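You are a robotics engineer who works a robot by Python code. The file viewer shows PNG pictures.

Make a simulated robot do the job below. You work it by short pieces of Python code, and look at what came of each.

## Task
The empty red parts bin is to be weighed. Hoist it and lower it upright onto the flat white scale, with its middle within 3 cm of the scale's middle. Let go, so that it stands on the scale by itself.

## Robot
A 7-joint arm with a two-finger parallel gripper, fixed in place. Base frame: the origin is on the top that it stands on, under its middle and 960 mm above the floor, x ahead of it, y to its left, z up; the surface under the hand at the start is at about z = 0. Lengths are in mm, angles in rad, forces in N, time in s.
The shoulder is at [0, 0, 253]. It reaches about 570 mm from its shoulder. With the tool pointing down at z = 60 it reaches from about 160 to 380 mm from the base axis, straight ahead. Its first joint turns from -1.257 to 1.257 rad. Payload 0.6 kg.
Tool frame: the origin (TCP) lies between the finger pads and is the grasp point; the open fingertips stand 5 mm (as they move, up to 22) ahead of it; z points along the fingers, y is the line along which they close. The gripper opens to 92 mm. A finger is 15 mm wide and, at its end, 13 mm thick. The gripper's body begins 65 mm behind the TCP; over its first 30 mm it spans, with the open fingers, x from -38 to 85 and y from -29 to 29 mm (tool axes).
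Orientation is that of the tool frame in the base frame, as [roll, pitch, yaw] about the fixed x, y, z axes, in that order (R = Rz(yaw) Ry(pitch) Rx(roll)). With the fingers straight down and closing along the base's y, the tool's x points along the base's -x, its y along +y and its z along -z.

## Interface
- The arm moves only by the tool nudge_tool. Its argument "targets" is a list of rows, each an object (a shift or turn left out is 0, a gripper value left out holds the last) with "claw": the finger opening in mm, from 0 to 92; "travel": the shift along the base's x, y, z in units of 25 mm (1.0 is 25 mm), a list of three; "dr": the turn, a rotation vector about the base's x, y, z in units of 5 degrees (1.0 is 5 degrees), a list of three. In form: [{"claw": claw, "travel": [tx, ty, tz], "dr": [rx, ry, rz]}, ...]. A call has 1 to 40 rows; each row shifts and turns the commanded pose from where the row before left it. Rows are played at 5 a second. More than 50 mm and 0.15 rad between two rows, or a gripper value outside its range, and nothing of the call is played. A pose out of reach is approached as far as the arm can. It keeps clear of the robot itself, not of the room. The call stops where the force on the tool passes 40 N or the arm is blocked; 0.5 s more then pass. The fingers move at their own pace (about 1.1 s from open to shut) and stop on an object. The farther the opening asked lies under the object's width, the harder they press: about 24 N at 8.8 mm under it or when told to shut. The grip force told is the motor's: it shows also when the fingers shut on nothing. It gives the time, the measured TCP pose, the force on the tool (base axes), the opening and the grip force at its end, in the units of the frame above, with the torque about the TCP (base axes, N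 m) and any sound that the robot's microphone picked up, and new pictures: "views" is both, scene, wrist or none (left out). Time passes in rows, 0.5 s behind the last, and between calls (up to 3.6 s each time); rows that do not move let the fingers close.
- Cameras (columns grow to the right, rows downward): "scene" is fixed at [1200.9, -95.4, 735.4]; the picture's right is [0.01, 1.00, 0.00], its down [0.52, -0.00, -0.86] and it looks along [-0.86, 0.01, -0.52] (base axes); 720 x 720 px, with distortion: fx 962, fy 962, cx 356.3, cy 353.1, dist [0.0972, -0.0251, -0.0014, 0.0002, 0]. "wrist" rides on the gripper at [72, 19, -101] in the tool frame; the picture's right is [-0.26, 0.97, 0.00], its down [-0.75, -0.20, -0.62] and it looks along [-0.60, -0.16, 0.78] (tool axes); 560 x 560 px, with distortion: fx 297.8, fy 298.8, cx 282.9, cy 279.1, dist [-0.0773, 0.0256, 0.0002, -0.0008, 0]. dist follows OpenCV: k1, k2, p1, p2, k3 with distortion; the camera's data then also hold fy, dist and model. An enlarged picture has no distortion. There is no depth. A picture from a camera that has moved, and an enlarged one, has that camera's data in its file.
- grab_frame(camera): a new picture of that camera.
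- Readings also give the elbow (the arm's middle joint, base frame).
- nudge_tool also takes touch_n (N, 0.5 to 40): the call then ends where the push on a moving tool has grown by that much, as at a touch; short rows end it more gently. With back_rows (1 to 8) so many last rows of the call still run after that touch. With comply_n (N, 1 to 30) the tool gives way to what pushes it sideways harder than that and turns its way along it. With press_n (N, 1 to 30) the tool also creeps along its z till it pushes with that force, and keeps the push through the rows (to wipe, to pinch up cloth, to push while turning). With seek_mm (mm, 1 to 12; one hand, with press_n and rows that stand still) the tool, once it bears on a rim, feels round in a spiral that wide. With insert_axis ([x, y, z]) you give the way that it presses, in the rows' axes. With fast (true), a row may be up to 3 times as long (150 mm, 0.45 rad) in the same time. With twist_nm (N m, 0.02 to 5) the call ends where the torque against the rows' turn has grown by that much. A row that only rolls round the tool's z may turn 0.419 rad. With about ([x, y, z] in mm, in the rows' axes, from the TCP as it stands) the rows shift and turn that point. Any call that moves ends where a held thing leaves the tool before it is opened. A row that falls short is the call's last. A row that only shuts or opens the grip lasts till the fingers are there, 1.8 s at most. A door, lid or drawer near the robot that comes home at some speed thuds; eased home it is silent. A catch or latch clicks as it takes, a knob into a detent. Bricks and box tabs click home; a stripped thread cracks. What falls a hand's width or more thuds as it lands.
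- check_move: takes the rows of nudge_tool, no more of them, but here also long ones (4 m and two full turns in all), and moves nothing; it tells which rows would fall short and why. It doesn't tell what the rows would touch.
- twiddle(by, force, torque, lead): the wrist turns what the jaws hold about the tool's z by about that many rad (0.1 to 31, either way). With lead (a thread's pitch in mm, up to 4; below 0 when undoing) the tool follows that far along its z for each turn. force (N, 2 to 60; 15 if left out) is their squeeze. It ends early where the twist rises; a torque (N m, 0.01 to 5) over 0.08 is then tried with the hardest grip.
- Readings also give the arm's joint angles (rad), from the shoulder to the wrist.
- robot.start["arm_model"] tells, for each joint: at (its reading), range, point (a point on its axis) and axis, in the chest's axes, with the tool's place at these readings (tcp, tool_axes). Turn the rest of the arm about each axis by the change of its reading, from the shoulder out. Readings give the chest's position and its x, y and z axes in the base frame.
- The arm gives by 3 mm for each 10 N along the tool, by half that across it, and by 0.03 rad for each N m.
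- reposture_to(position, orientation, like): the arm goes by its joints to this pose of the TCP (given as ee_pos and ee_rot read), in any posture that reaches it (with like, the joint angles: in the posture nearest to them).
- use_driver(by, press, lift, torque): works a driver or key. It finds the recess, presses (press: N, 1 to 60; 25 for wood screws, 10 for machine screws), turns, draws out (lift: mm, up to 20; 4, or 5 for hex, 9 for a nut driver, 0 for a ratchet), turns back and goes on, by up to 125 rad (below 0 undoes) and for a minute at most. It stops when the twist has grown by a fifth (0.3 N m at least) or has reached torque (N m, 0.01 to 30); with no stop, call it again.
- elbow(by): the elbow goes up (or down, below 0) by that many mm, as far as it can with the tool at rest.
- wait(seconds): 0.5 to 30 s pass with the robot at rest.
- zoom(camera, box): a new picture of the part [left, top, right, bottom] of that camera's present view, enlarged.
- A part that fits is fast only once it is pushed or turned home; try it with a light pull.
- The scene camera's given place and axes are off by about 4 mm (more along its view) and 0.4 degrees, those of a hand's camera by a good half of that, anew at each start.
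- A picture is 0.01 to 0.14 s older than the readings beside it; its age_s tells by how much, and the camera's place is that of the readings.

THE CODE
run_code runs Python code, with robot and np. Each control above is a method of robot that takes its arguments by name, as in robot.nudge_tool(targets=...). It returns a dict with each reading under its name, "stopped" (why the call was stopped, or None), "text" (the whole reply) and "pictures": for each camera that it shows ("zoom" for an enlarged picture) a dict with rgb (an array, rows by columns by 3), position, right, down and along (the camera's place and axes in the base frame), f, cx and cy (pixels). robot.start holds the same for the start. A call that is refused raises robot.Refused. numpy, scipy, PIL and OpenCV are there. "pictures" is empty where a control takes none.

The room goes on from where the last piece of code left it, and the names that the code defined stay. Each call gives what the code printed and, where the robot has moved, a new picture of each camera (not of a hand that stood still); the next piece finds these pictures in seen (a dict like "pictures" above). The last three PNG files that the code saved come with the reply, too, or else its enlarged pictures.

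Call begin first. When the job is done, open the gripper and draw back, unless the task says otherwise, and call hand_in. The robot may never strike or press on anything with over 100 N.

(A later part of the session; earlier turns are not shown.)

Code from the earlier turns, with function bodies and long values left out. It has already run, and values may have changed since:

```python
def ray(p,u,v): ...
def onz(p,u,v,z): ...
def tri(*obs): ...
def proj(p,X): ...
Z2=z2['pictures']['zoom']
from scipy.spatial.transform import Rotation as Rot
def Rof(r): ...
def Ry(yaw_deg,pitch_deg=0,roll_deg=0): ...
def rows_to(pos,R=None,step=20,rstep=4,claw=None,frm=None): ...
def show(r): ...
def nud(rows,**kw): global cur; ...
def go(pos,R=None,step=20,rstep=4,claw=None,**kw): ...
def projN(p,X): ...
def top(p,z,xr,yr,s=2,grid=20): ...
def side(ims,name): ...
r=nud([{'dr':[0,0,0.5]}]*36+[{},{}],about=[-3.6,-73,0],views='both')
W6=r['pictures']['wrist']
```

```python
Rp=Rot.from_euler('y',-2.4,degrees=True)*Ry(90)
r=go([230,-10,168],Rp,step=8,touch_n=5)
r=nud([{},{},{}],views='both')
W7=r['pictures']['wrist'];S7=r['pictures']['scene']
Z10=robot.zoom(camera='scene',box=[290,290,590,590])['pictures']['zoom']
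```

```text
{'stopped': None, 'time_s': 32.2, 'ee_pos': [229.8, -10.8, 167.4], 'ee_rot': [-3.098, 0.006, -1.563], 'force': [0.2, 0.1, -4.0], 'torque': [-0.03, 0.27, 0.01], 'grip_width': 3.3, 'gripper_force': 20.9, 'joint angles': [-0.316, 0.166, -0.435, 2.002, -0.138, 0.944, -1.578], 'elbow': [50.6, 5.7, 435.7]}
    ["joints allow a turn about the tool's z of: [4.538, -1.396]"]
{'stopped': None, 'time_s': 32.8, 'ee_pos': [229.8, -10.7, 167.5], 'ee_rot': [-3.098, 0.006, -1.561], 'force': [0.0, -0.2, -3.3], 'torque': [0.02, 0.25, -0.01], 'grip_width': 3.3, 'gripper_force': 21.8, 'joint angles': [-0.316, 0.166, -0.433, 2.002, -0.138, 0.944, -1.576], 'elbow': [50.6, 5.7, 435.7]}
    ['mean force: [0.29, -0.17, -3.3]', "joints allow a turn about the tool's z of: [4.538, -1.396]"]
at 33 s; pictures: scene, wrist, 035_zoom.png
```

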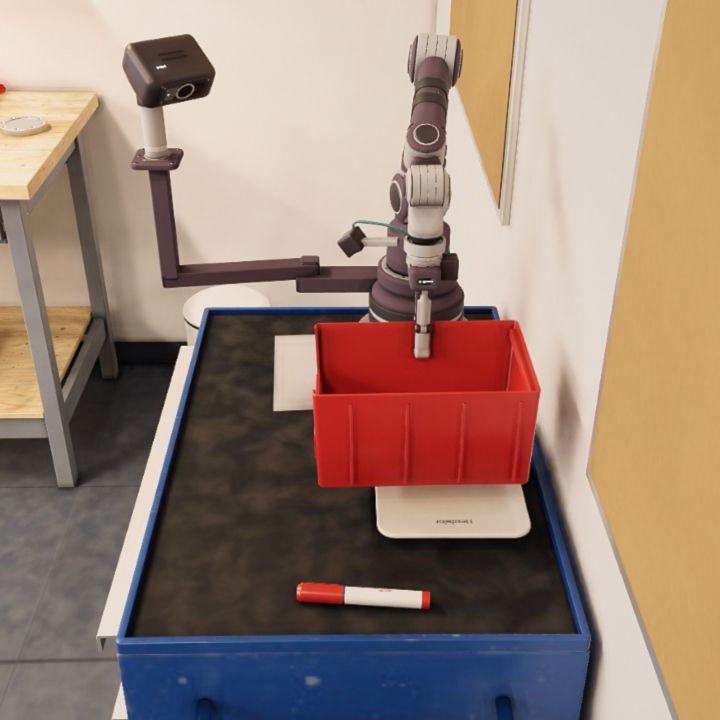

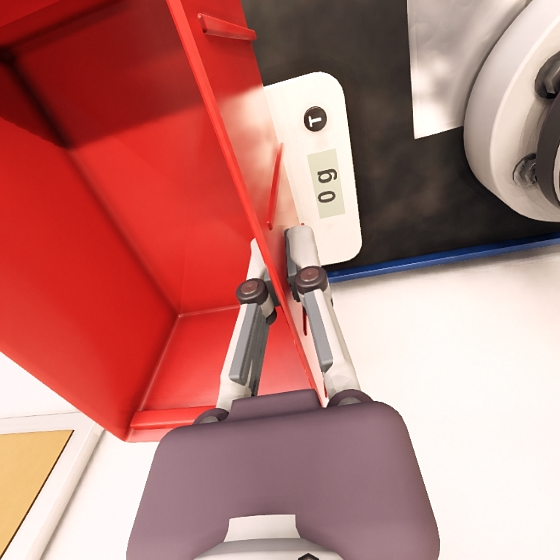

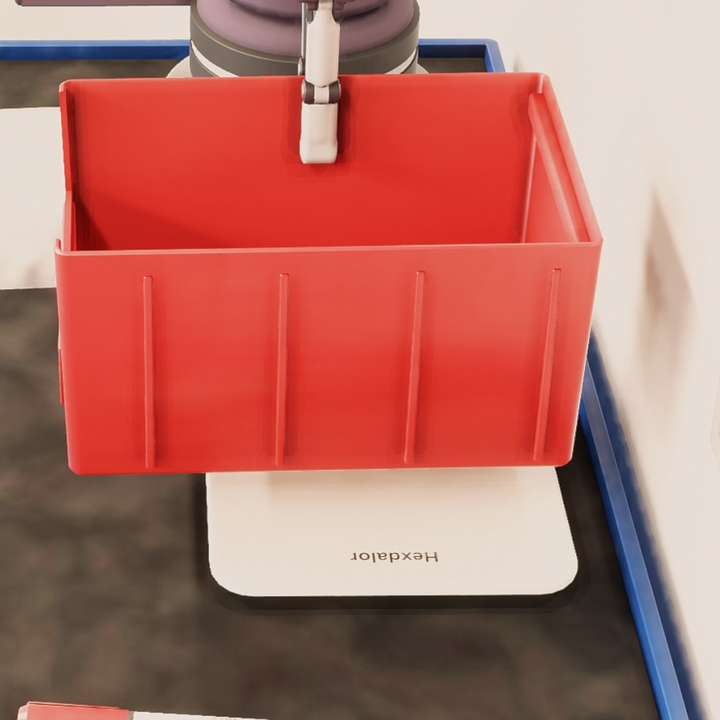

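```python
for uv in [(61,80),(548,72),(603,244),(56,253)]: print(uv,onz(Z10,*uv,189).round(1))
for uv in [(69,473),(572,465)]: print(uv,onz(Z10,*uv,62).round(1))
print('far right top tri',tri((Z10,601,243),(W7,124,441)))
print('board lower corner', tri((W7,75,430),(S7,593,471)), tri((W7,106,429),(S7,588,477)))
print('board corner W6', tri((W6,142,477),(S7,593,471)),tri((W6,142,477),(W7,75,430)))
Z11=robot.zoom(camera='scene',box=[520,400,720,600])['pictures']['zoom']
Z12=robot.zoom(camera='scene',box=[400,180,580,360])['pictures']['zoom']
Z13=robot.zoom(camera='wrist',box=[320,190,560,430])['pictures']['zoom']
```

```text
(61, 80) [ 227.7 -136.4  189. ]
(548, 72) [221.3  99.1 189. ]
(603, 244) [372.6  99.9 189. ]
(56, 253) [ 377.9 -134.   189. ]
(69, 473) [ 368.4 -131.3   62. ]
(572, 465) [364.2  99.6  62. ]
far right top tri (array([373.5,  98.4, 189.5]), [0.7, 0.7])
board lower corner (array([468.4, 135.4, 160.8]), [0.3, 0.3]) (array([450.3, 142.7, 148.3]), [9.4, 9.4])
board corner W6 (array([470.5, 135. , 162.8]), [0.0, 0.0]) (array([473.1, 138.7, 160.2]), [1.3, 1.3])
at 33 s; pictures: 037_zoom.png, 038_zoom.png, 039_zoom.png
```

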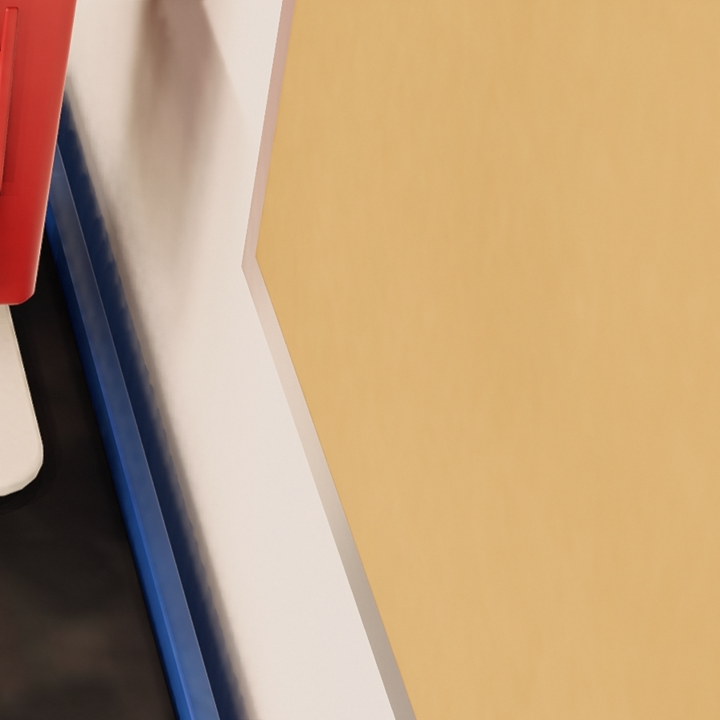

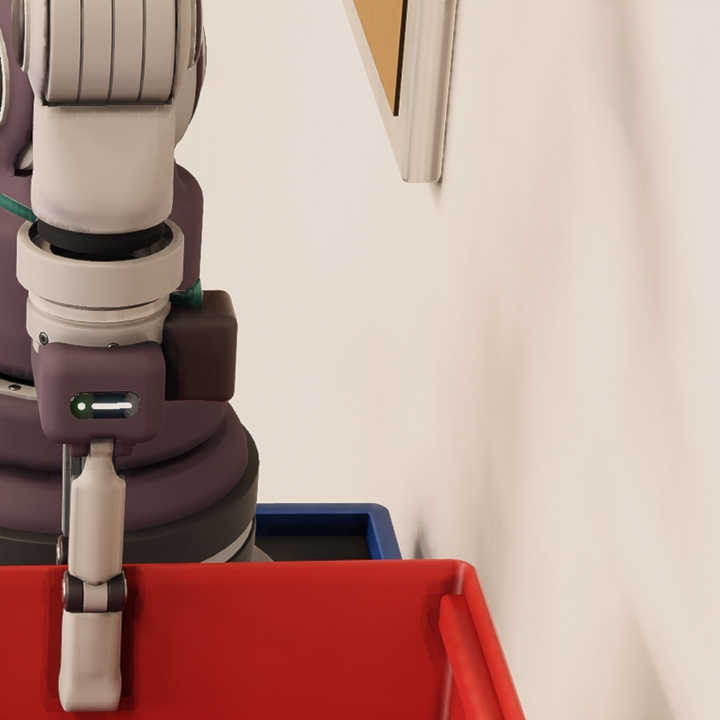

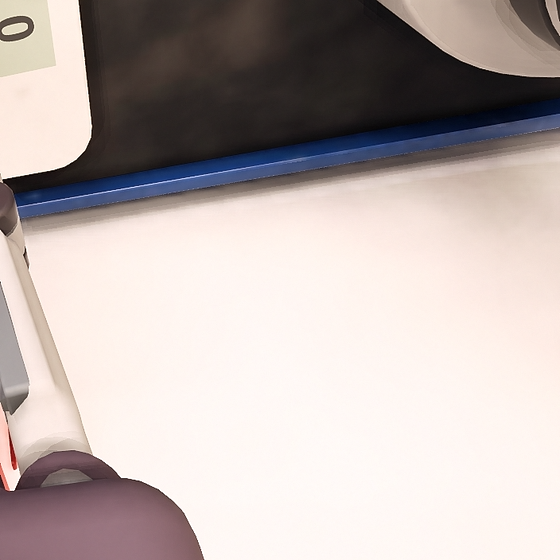

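```python
r=go([232,15,165],Rp,step=5,touch_n=4)
r=go([232,15,139],Rp,step=4,touch_n=3)
r=nud([{},{},{}],views='both')
W8=r['pictures']['wrist'];S8=r['pictures']['scene']
Z14=robot.zoom(camera='scene',box=[300,300,600,600])['pictures']['zoom']
```

```text
{'stopped': None, 'time_s': 34.6, 'ee_pos': [233.1, 14.9, 165.1], 'ee_rot': [-3.105, 0.006, -1.571], 'force': [0.7, -0.1, -3.3], 'torque': [0.0, 0.22, -0.02], 'grip_width': 3.3, 'gripper_force': 21.6, 'joint angles': [-0.374, 0.187, -0.372, 1.984, -0.124, 0.941, -1.463], 'elbow': [53.3, 13.0, 436.7]}
    ["joints allow a turn about the tool's z of: [4.538, -1.571]"]
{'stopped': None, 'time_s': 36.4, 'ee_pos': [232.1, 15.2, 139.8], 'ee_rot': [-3.103, -0.003, -1.579], 'force': [-0.2, 0.7, -3.5], 'torque': [-0.01, 0.27, -0.02], 'grip_width': 3.3, 'gripper_force': 21.7, 'joint angles': [-0.37, 0.255, -0.361, 2.049, -0.124, 0.81, -1.452], 'elbow': [66.9, 14.2, 431.7]}
    ["joints allow a turn about the tool's z of: [4.538, -1.571]"]
{'stopped': None, 'time_s': 37.1, 'ee_pos': [232.0, 15.2, 139.7], 'ee_rot': [-3.103, -0.003, -1.579], 'force': [0.5, 0.4, -3.0], 'torque': [-0.01, 0.25, -0.02], 'grip_width': 3.3, 'gripper_force': 21.9, 'joint angles': [-0.37, 0.255, -0.361, 2.051, -0.124, 0.81, -1.452], 'elbow': [66.9, 14.2, 431.7]}
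    ['mean force: [0.04, -0.17, -3.05]', "joints allow a turn about the tool's z of: [4.538, -1.571]"]
at 37 s; pictures: scene, wrist, 043_zoom.png
```

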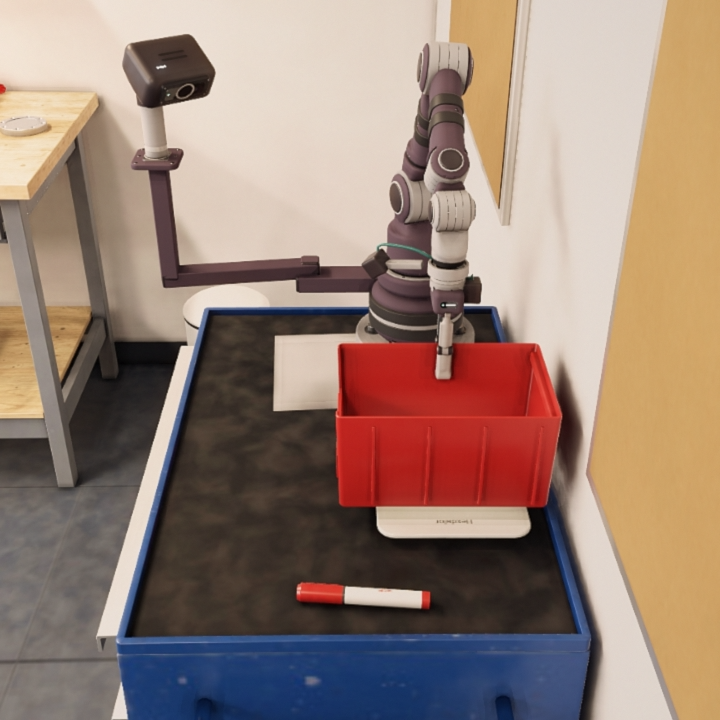

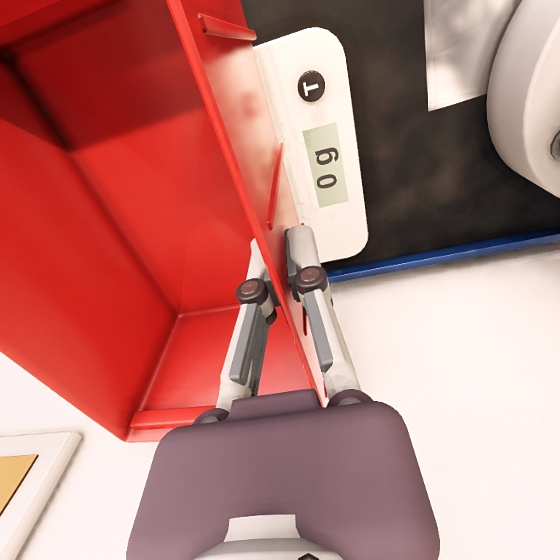

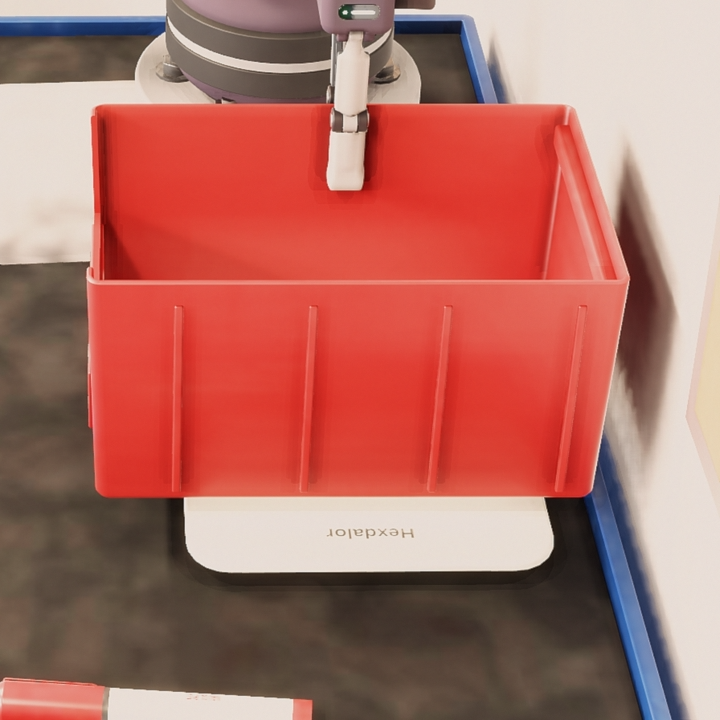

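```python
r=nud([{'travel':[0,0,-1/25]}]*16,touch_n=2)
r=robot.wait(seconds=1);cur=r;show(r)
Z15=robot.zoom(camera='wrist',box=[240,20,420,270])['pictures']['zoom']
```

```text
{'stopped': None, 'time_s': 40.7, 'ee_pos': [230.4, 15.7, 124.5], 'ee_rot': [-3.103, -0.003, -1.579], 'force': [0.1, -0.3, -3.0], 'torque': [0.0, 0.27, 0.01], 'grip_width': 3.3, 'gripper_force': 21.3, 'joint angles': [-0.361, 0.305, -0.356, 2.084, -0.136, 0.728, -1.45], 'elbow': [76.3, 19.8, 430.7]}
    ["joints allow a turn about the tool's z of: [4.538, -1.571]"]
{'stopped': None, 'time_s': 41.7, 'ee_pos': [230.4, 15.7, 124.5], 'ee_rot': [-3.103, -0.003, -1.579], 'force': [-0.2, 0.0, -3.5], 'torque': [-0.01, 0.23, -0.01], 'grip_width': 3.3, 'gripper_force': 21.7, 'joint angles': [-0.361, 0.305, -0.356, 2.084, -0.136, 0.726, -1.45], 'elbow': [76.3, 19.8, 430.7]}
    ['mean force: [0.33, -0.12, -3.27]']
at 42 s; pictures: scene, wrist, 047_zoom.png
```

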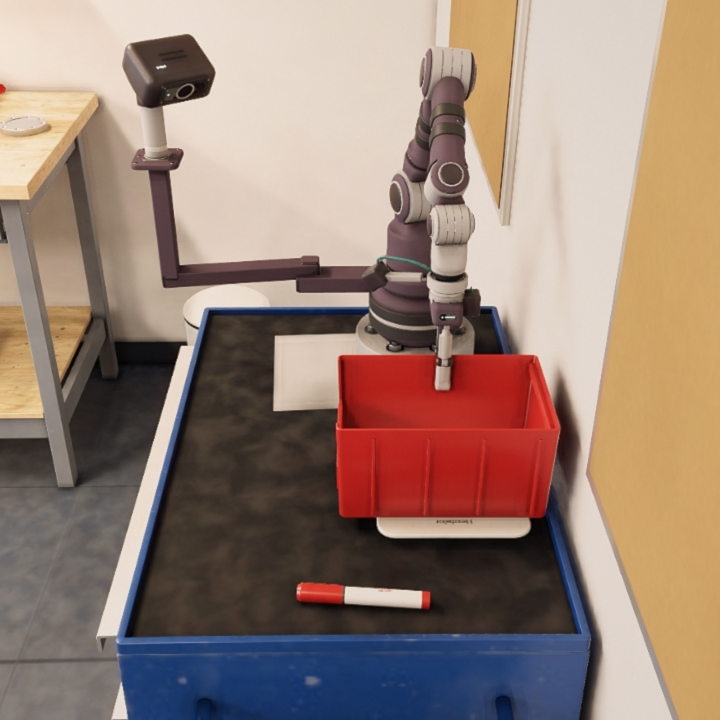

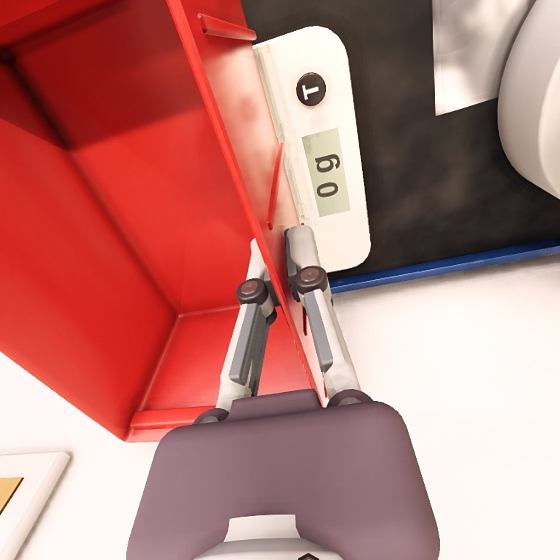

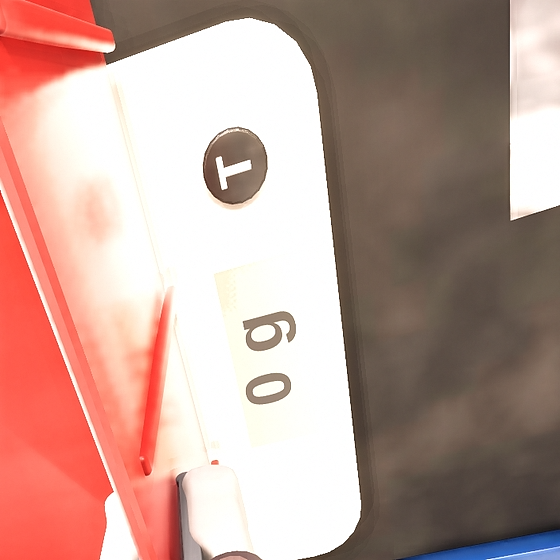

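```python
for i in range(8):
    r=robot.nudge_tool(targets=[{'travel':[0,0,-1/25]},{},{},{},{}],touch_n=3);cur=r
    m=[l for l in r['text'].split('\n') if l.startswith('mean force')]
    print(r['stopped'],r['ee_pos'],r['force'],r['torque'],m)
    fz=r.get('mean force',r['force'])[2]
    if fz>-0.8 or r['stopped']: break
r=robot.wait(seconds=1);cur=r;show(r)
```

```text
None [230.5, 15.9, 122.4] [0.5, -0.4, -3.2] [0.09, 0.14, -0.02] ['mean force: [0.3, -0.05, -2.83]']
None [231.7, 15.6, 122.9] [-0.3, 0.2, -2.5] [0.09, 0.12, 0.0] ['mean force: [0.1, -0.03, -1.91]']
None [231.7, 15.6, 122.6] [-0.1, -0.3, -0.9] [0.09, 0.04, 0.0] ['mean force: [-0.19, -0.28, -1.08]']
stopped in row 2: the force on the tool changed by as much as was asked; the commanded pose now lies on the row's line, as far along as the tool got [231.5, 15.6, 122.8] [1.6, 0.0, -2.2] [0.09, 0.1, -0.04] []
{'stopped': None, 'time_s': 47.2, 'ee_pos': [231.6, 15.6, 122.9], 'ee_rot': [-3.099, -0.002, -1.577], 'force': [1.2, -0.5, -2.8], 'torque': [0.04, 0.07, -0.05], 'grip_width': 3.3, 'gripper_force': 21.5, 'joint angles': [-0.36, 0.311, -0.356, 2.087, -0.136, 0.714, -1.45], 'elbow': [76.6, 18.3, 428.2]}
    ['mean force: [-0.03, -0.07, -2.14]']
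at 47 s; pictures: scene, wrist
```

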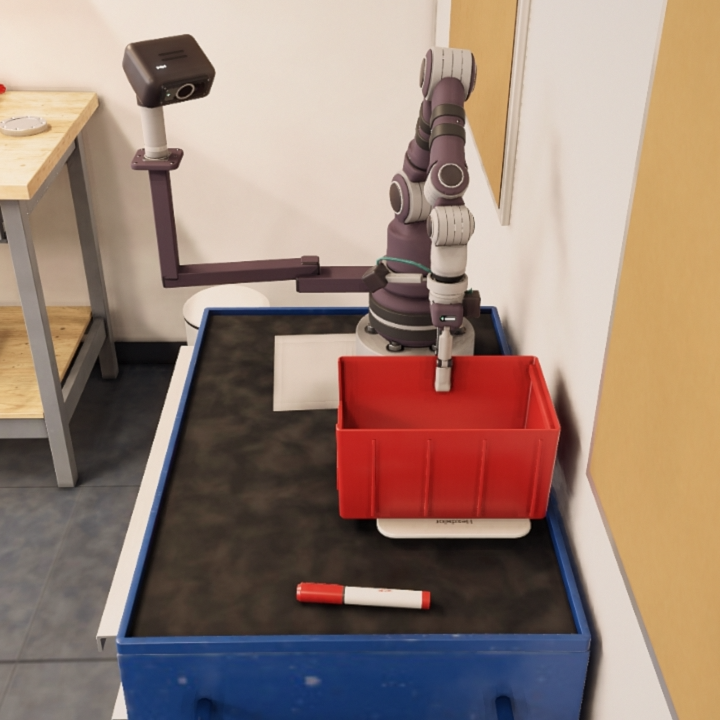

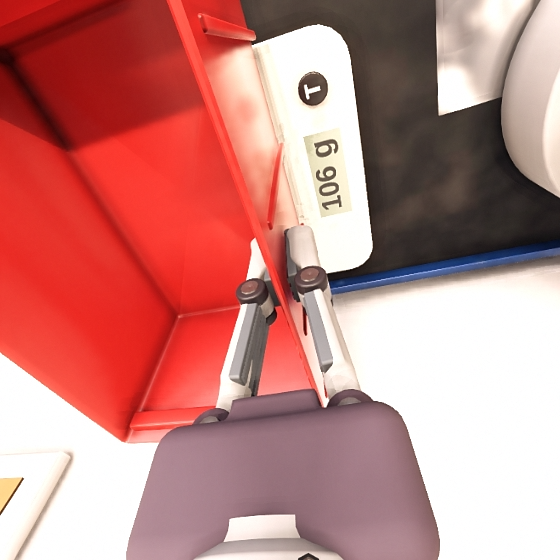

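```python
for i in range(4):
    r=robot.nudge_tool(targets=[{'travel':[0,0,-0.7/25]},{},{},{},{}]);cur=r
    m=[l for l in r['text'].split('\n') if l.startswith('mean force')]
    print(r['stopped'],r['ee_pos'],r['force'],r['torque'],m)
    fz=r.get('mean force',r['force'])[2]
    if fz>-0.6 or r['stopped']: break
r=nud([{'claw':7},{},{'claw':12},{},{'claw':20},{'claw':30},{},{}],views='both')
```

```text
None [231.5, 15.7, 122.6] [-0.4, -1.0, -0.1] [0.27, 0.08, 0.0] ['mean force: [0.3, -0.44, -1.39]']
None [231.5, 15.7, 122.6] [-0.4, -0.7, 0.5] [0.19, 0.03, -0.01] ['mean force: [0.05, -0.11, 0.11]']
{'stopped': None, 'time_s': 52.0, 'ee_pos': [231.8, 16.4, 120.8], 'ee_rot': [-3.098, -0.002, -1.578], 'force': [-0.1, 0.5, 0.2], 'torque': [0.0, -0.01, 0.05], 'grip_width': 30.1, 'gripper_force': 0.0, 'joint angles': [-0.36, 0.316, -0.354, 2.093, -0.136, 0.703, -1.45], 'elbow': [75.5, 21.1, 426.5]}
    ['mean force: [-0.06, 0.19, 0.75]', "joints allow a turn about the tool's z of: [4.538, -1.571]"]
at 52 s; pictures: scene, wrist
```

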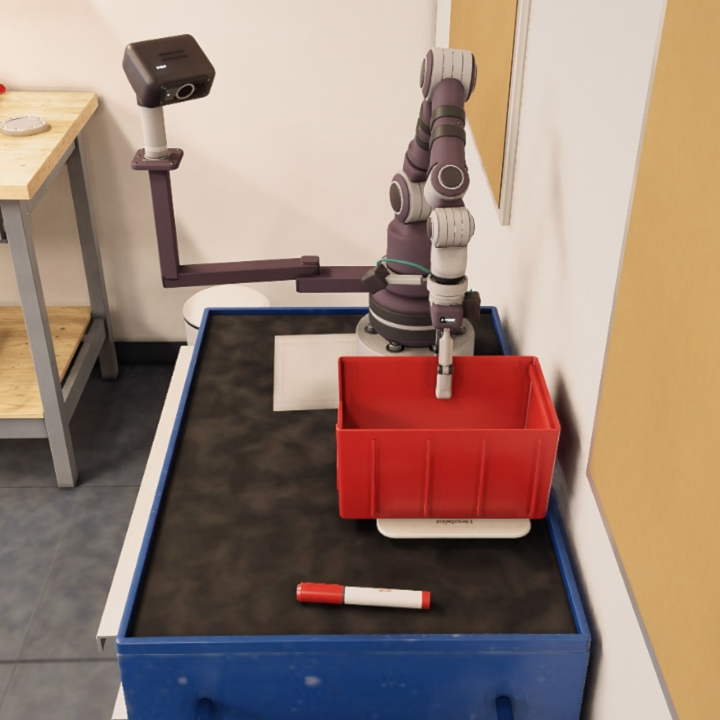

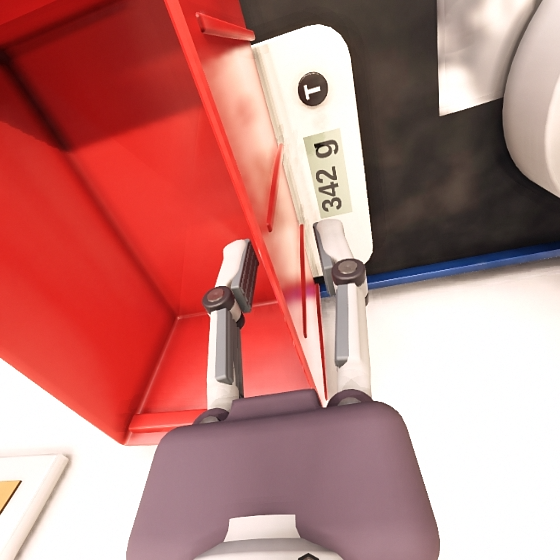

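```python
r=go([230,16,215],None,step=8,touch_n=4)
r=go([200,-30,280],Ry(90),step=12,claw=92)
r=nud([{},{},{}],views='both')
W9=r['pictures']['wrist'];S9=r['pictures']['scene']
Z16=robot.zoom(camera='scene',box=[300,300,600,600])['pictures']['zoom']
Z17=robot.zoom(camera='wrist',box=[130,110,410,390])['pictures']['zoom']
```

```text
{'stopped': None, 'time_s': 56.3, 'ee_pos': [229.3, 15.4, 213.2], 'ee_rot': [-3.098, -0.002, -1.578], 'force': [0.5, 0.9, -0.3], 'torque': [0.01, 0.0, 0.02], 'grip_width': 30.1, 'gripper_force': 0.2, 'joint angles': [-0.401, 0.07, -0.353, 1.852, -0.049, 1.18, -1.47], 'elbow': [34.9, 6.6, 441.7]}
    ["joints allow a turn about the tool's z of: [4.363, -1.571]"]
{'stopped': None, 'time_s': 58.5, 'ee_pos': [198.4, -28.9, 281.2], 'ee_rot': [-3.138, 0.001, -1.572], 'force': [0.7, -0.4, -0.2], 'torque': [-0.03, 0.02, 0.0], 'grip_width': 92.0, 'gripper_force': 0.0, 'joint angles': [-0.134, -0.045, -0.175, 1.623, 0.442, 1.559, -2.049], 'elbow': [11.3, -1.4, 444.0]}
    ["joints allow a turn about the tool's z of: [5.236, -2.618]"]
{'stopped': None, 'time_s': 59.1, 'ee_pos': [198.5, -29.0, 281.0], 'ee_rot': [-3.139, 0.001, -1.575], 'force': [0.9, -0.2, -0.7], 'torque': [-0.03, 0.01, 0.0], 'grip_width': 92.0, 'gripper_force': 0.1, 'joint angles': [-0.134, -0.045, -0.173, 1.623, 0.443, 1.559, -2.049], 'elbow': [11.3, -1.4, 444.0]}
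    ['mean force: [-0.07, -0.01, 0.0]', "joints allow a turn about the tool's z of: [5.236, -2.618]"]
at 59 s; pictures: scene, wrist, 062_zoom.png, 063_zoom.png
```

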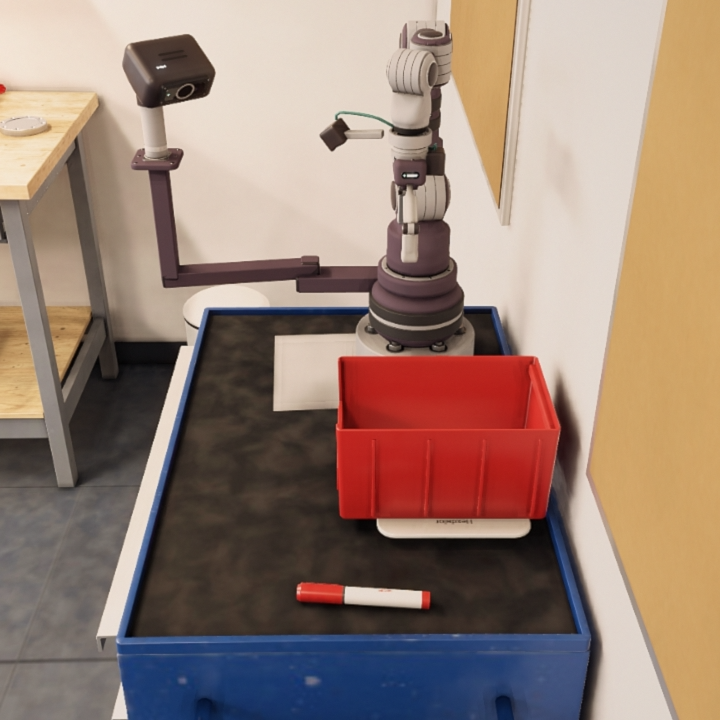

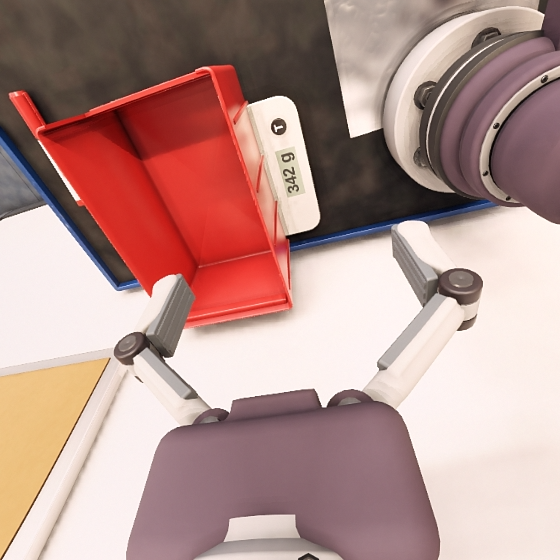

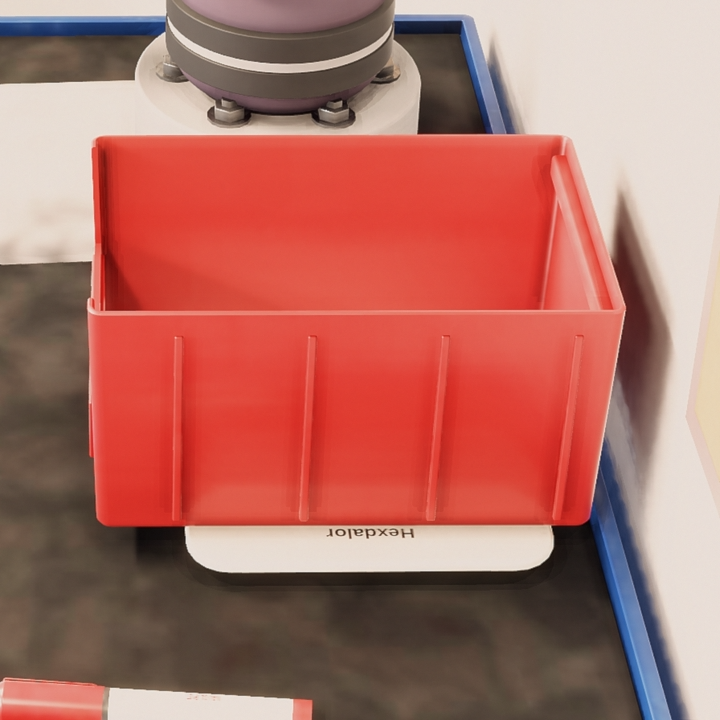

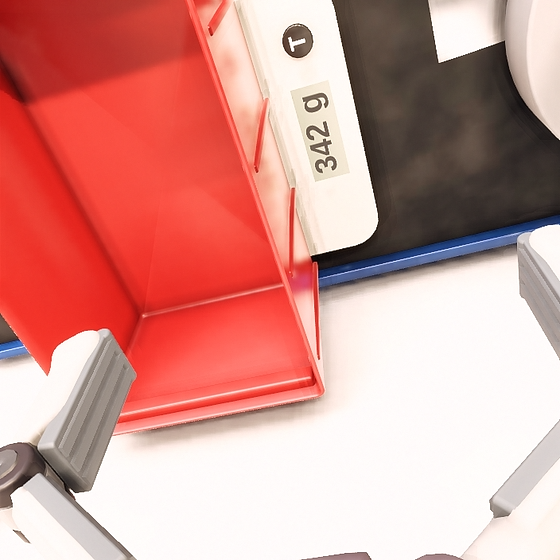

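```python
zs=18
c=np.mean([onz(Z16,*uv,zs+127) for uv in [(93,135),(569,135),(627,313),(87,315)]],0)
sc=np.mean([onz(Z2,*uv,zs) for uv in [(99,148),(500,146),(577,503),(112,505)]],0)
print('bin',c.round(1),'scale',sc.round(1),'offset',np.linalg.norm((c-sc)[:2]).round(1))
print('tri',tri((Z16,95,137),(W9,211,68)),tri((Z16,89,313),(W9,37,131)),tri((Z16,567,137),(W9,291,307)))
print('bottom far',onz(Z16,97,526,zs).round(1),onz(Z16,589,524,zs).round(1))
r=robot.wait(seconds=3);cur=r
Z18=robot.zoom(camera='wrist',box=[230,90,350,240])['pictures']['zoom']
```

```text
bin [304.3   6.7 145. ] scale [289.7  18.4  18. ] offset 18.7
tri (array([ 231. , -105.8,  145.4]), [3.1, 3.1]) (array([ 376.2, -107.3,  143.8]), [2.9, 2.9]) (array([234.4, 122.2, 147. ]), [0.7, 0.7])
bottom far [ 370.6 -107.9   18. ] [370.8 121.7  18. ]
at 62 s; pictures: scene, wrist, 066_zoom.png
```

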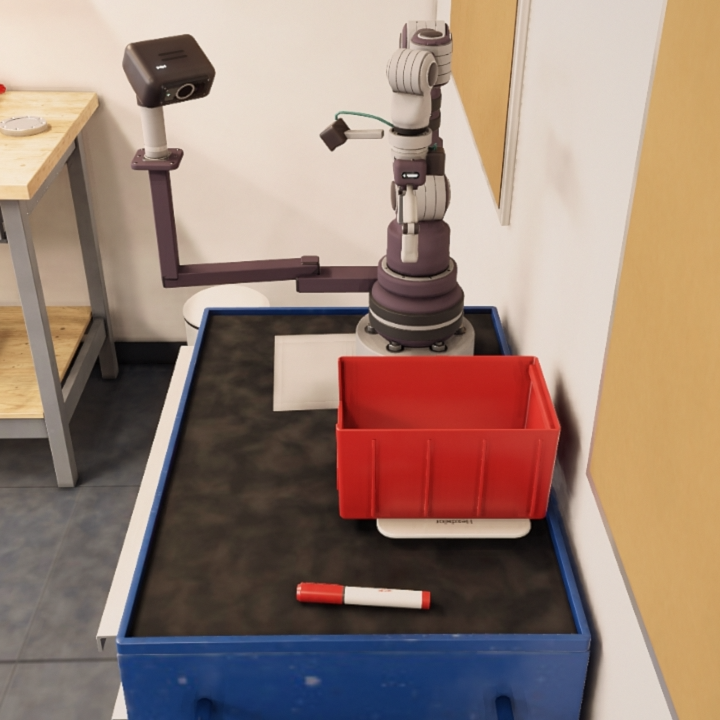

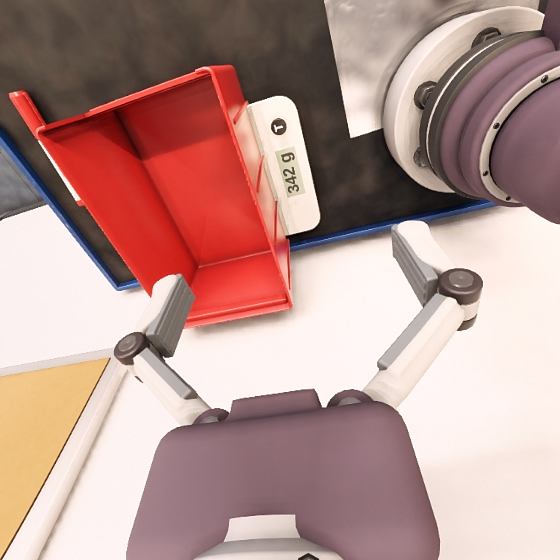

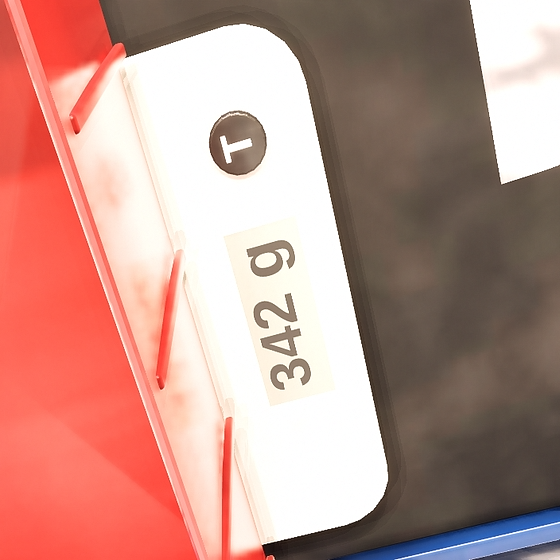

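Request:
hand_in()

```text
Handed in.
```

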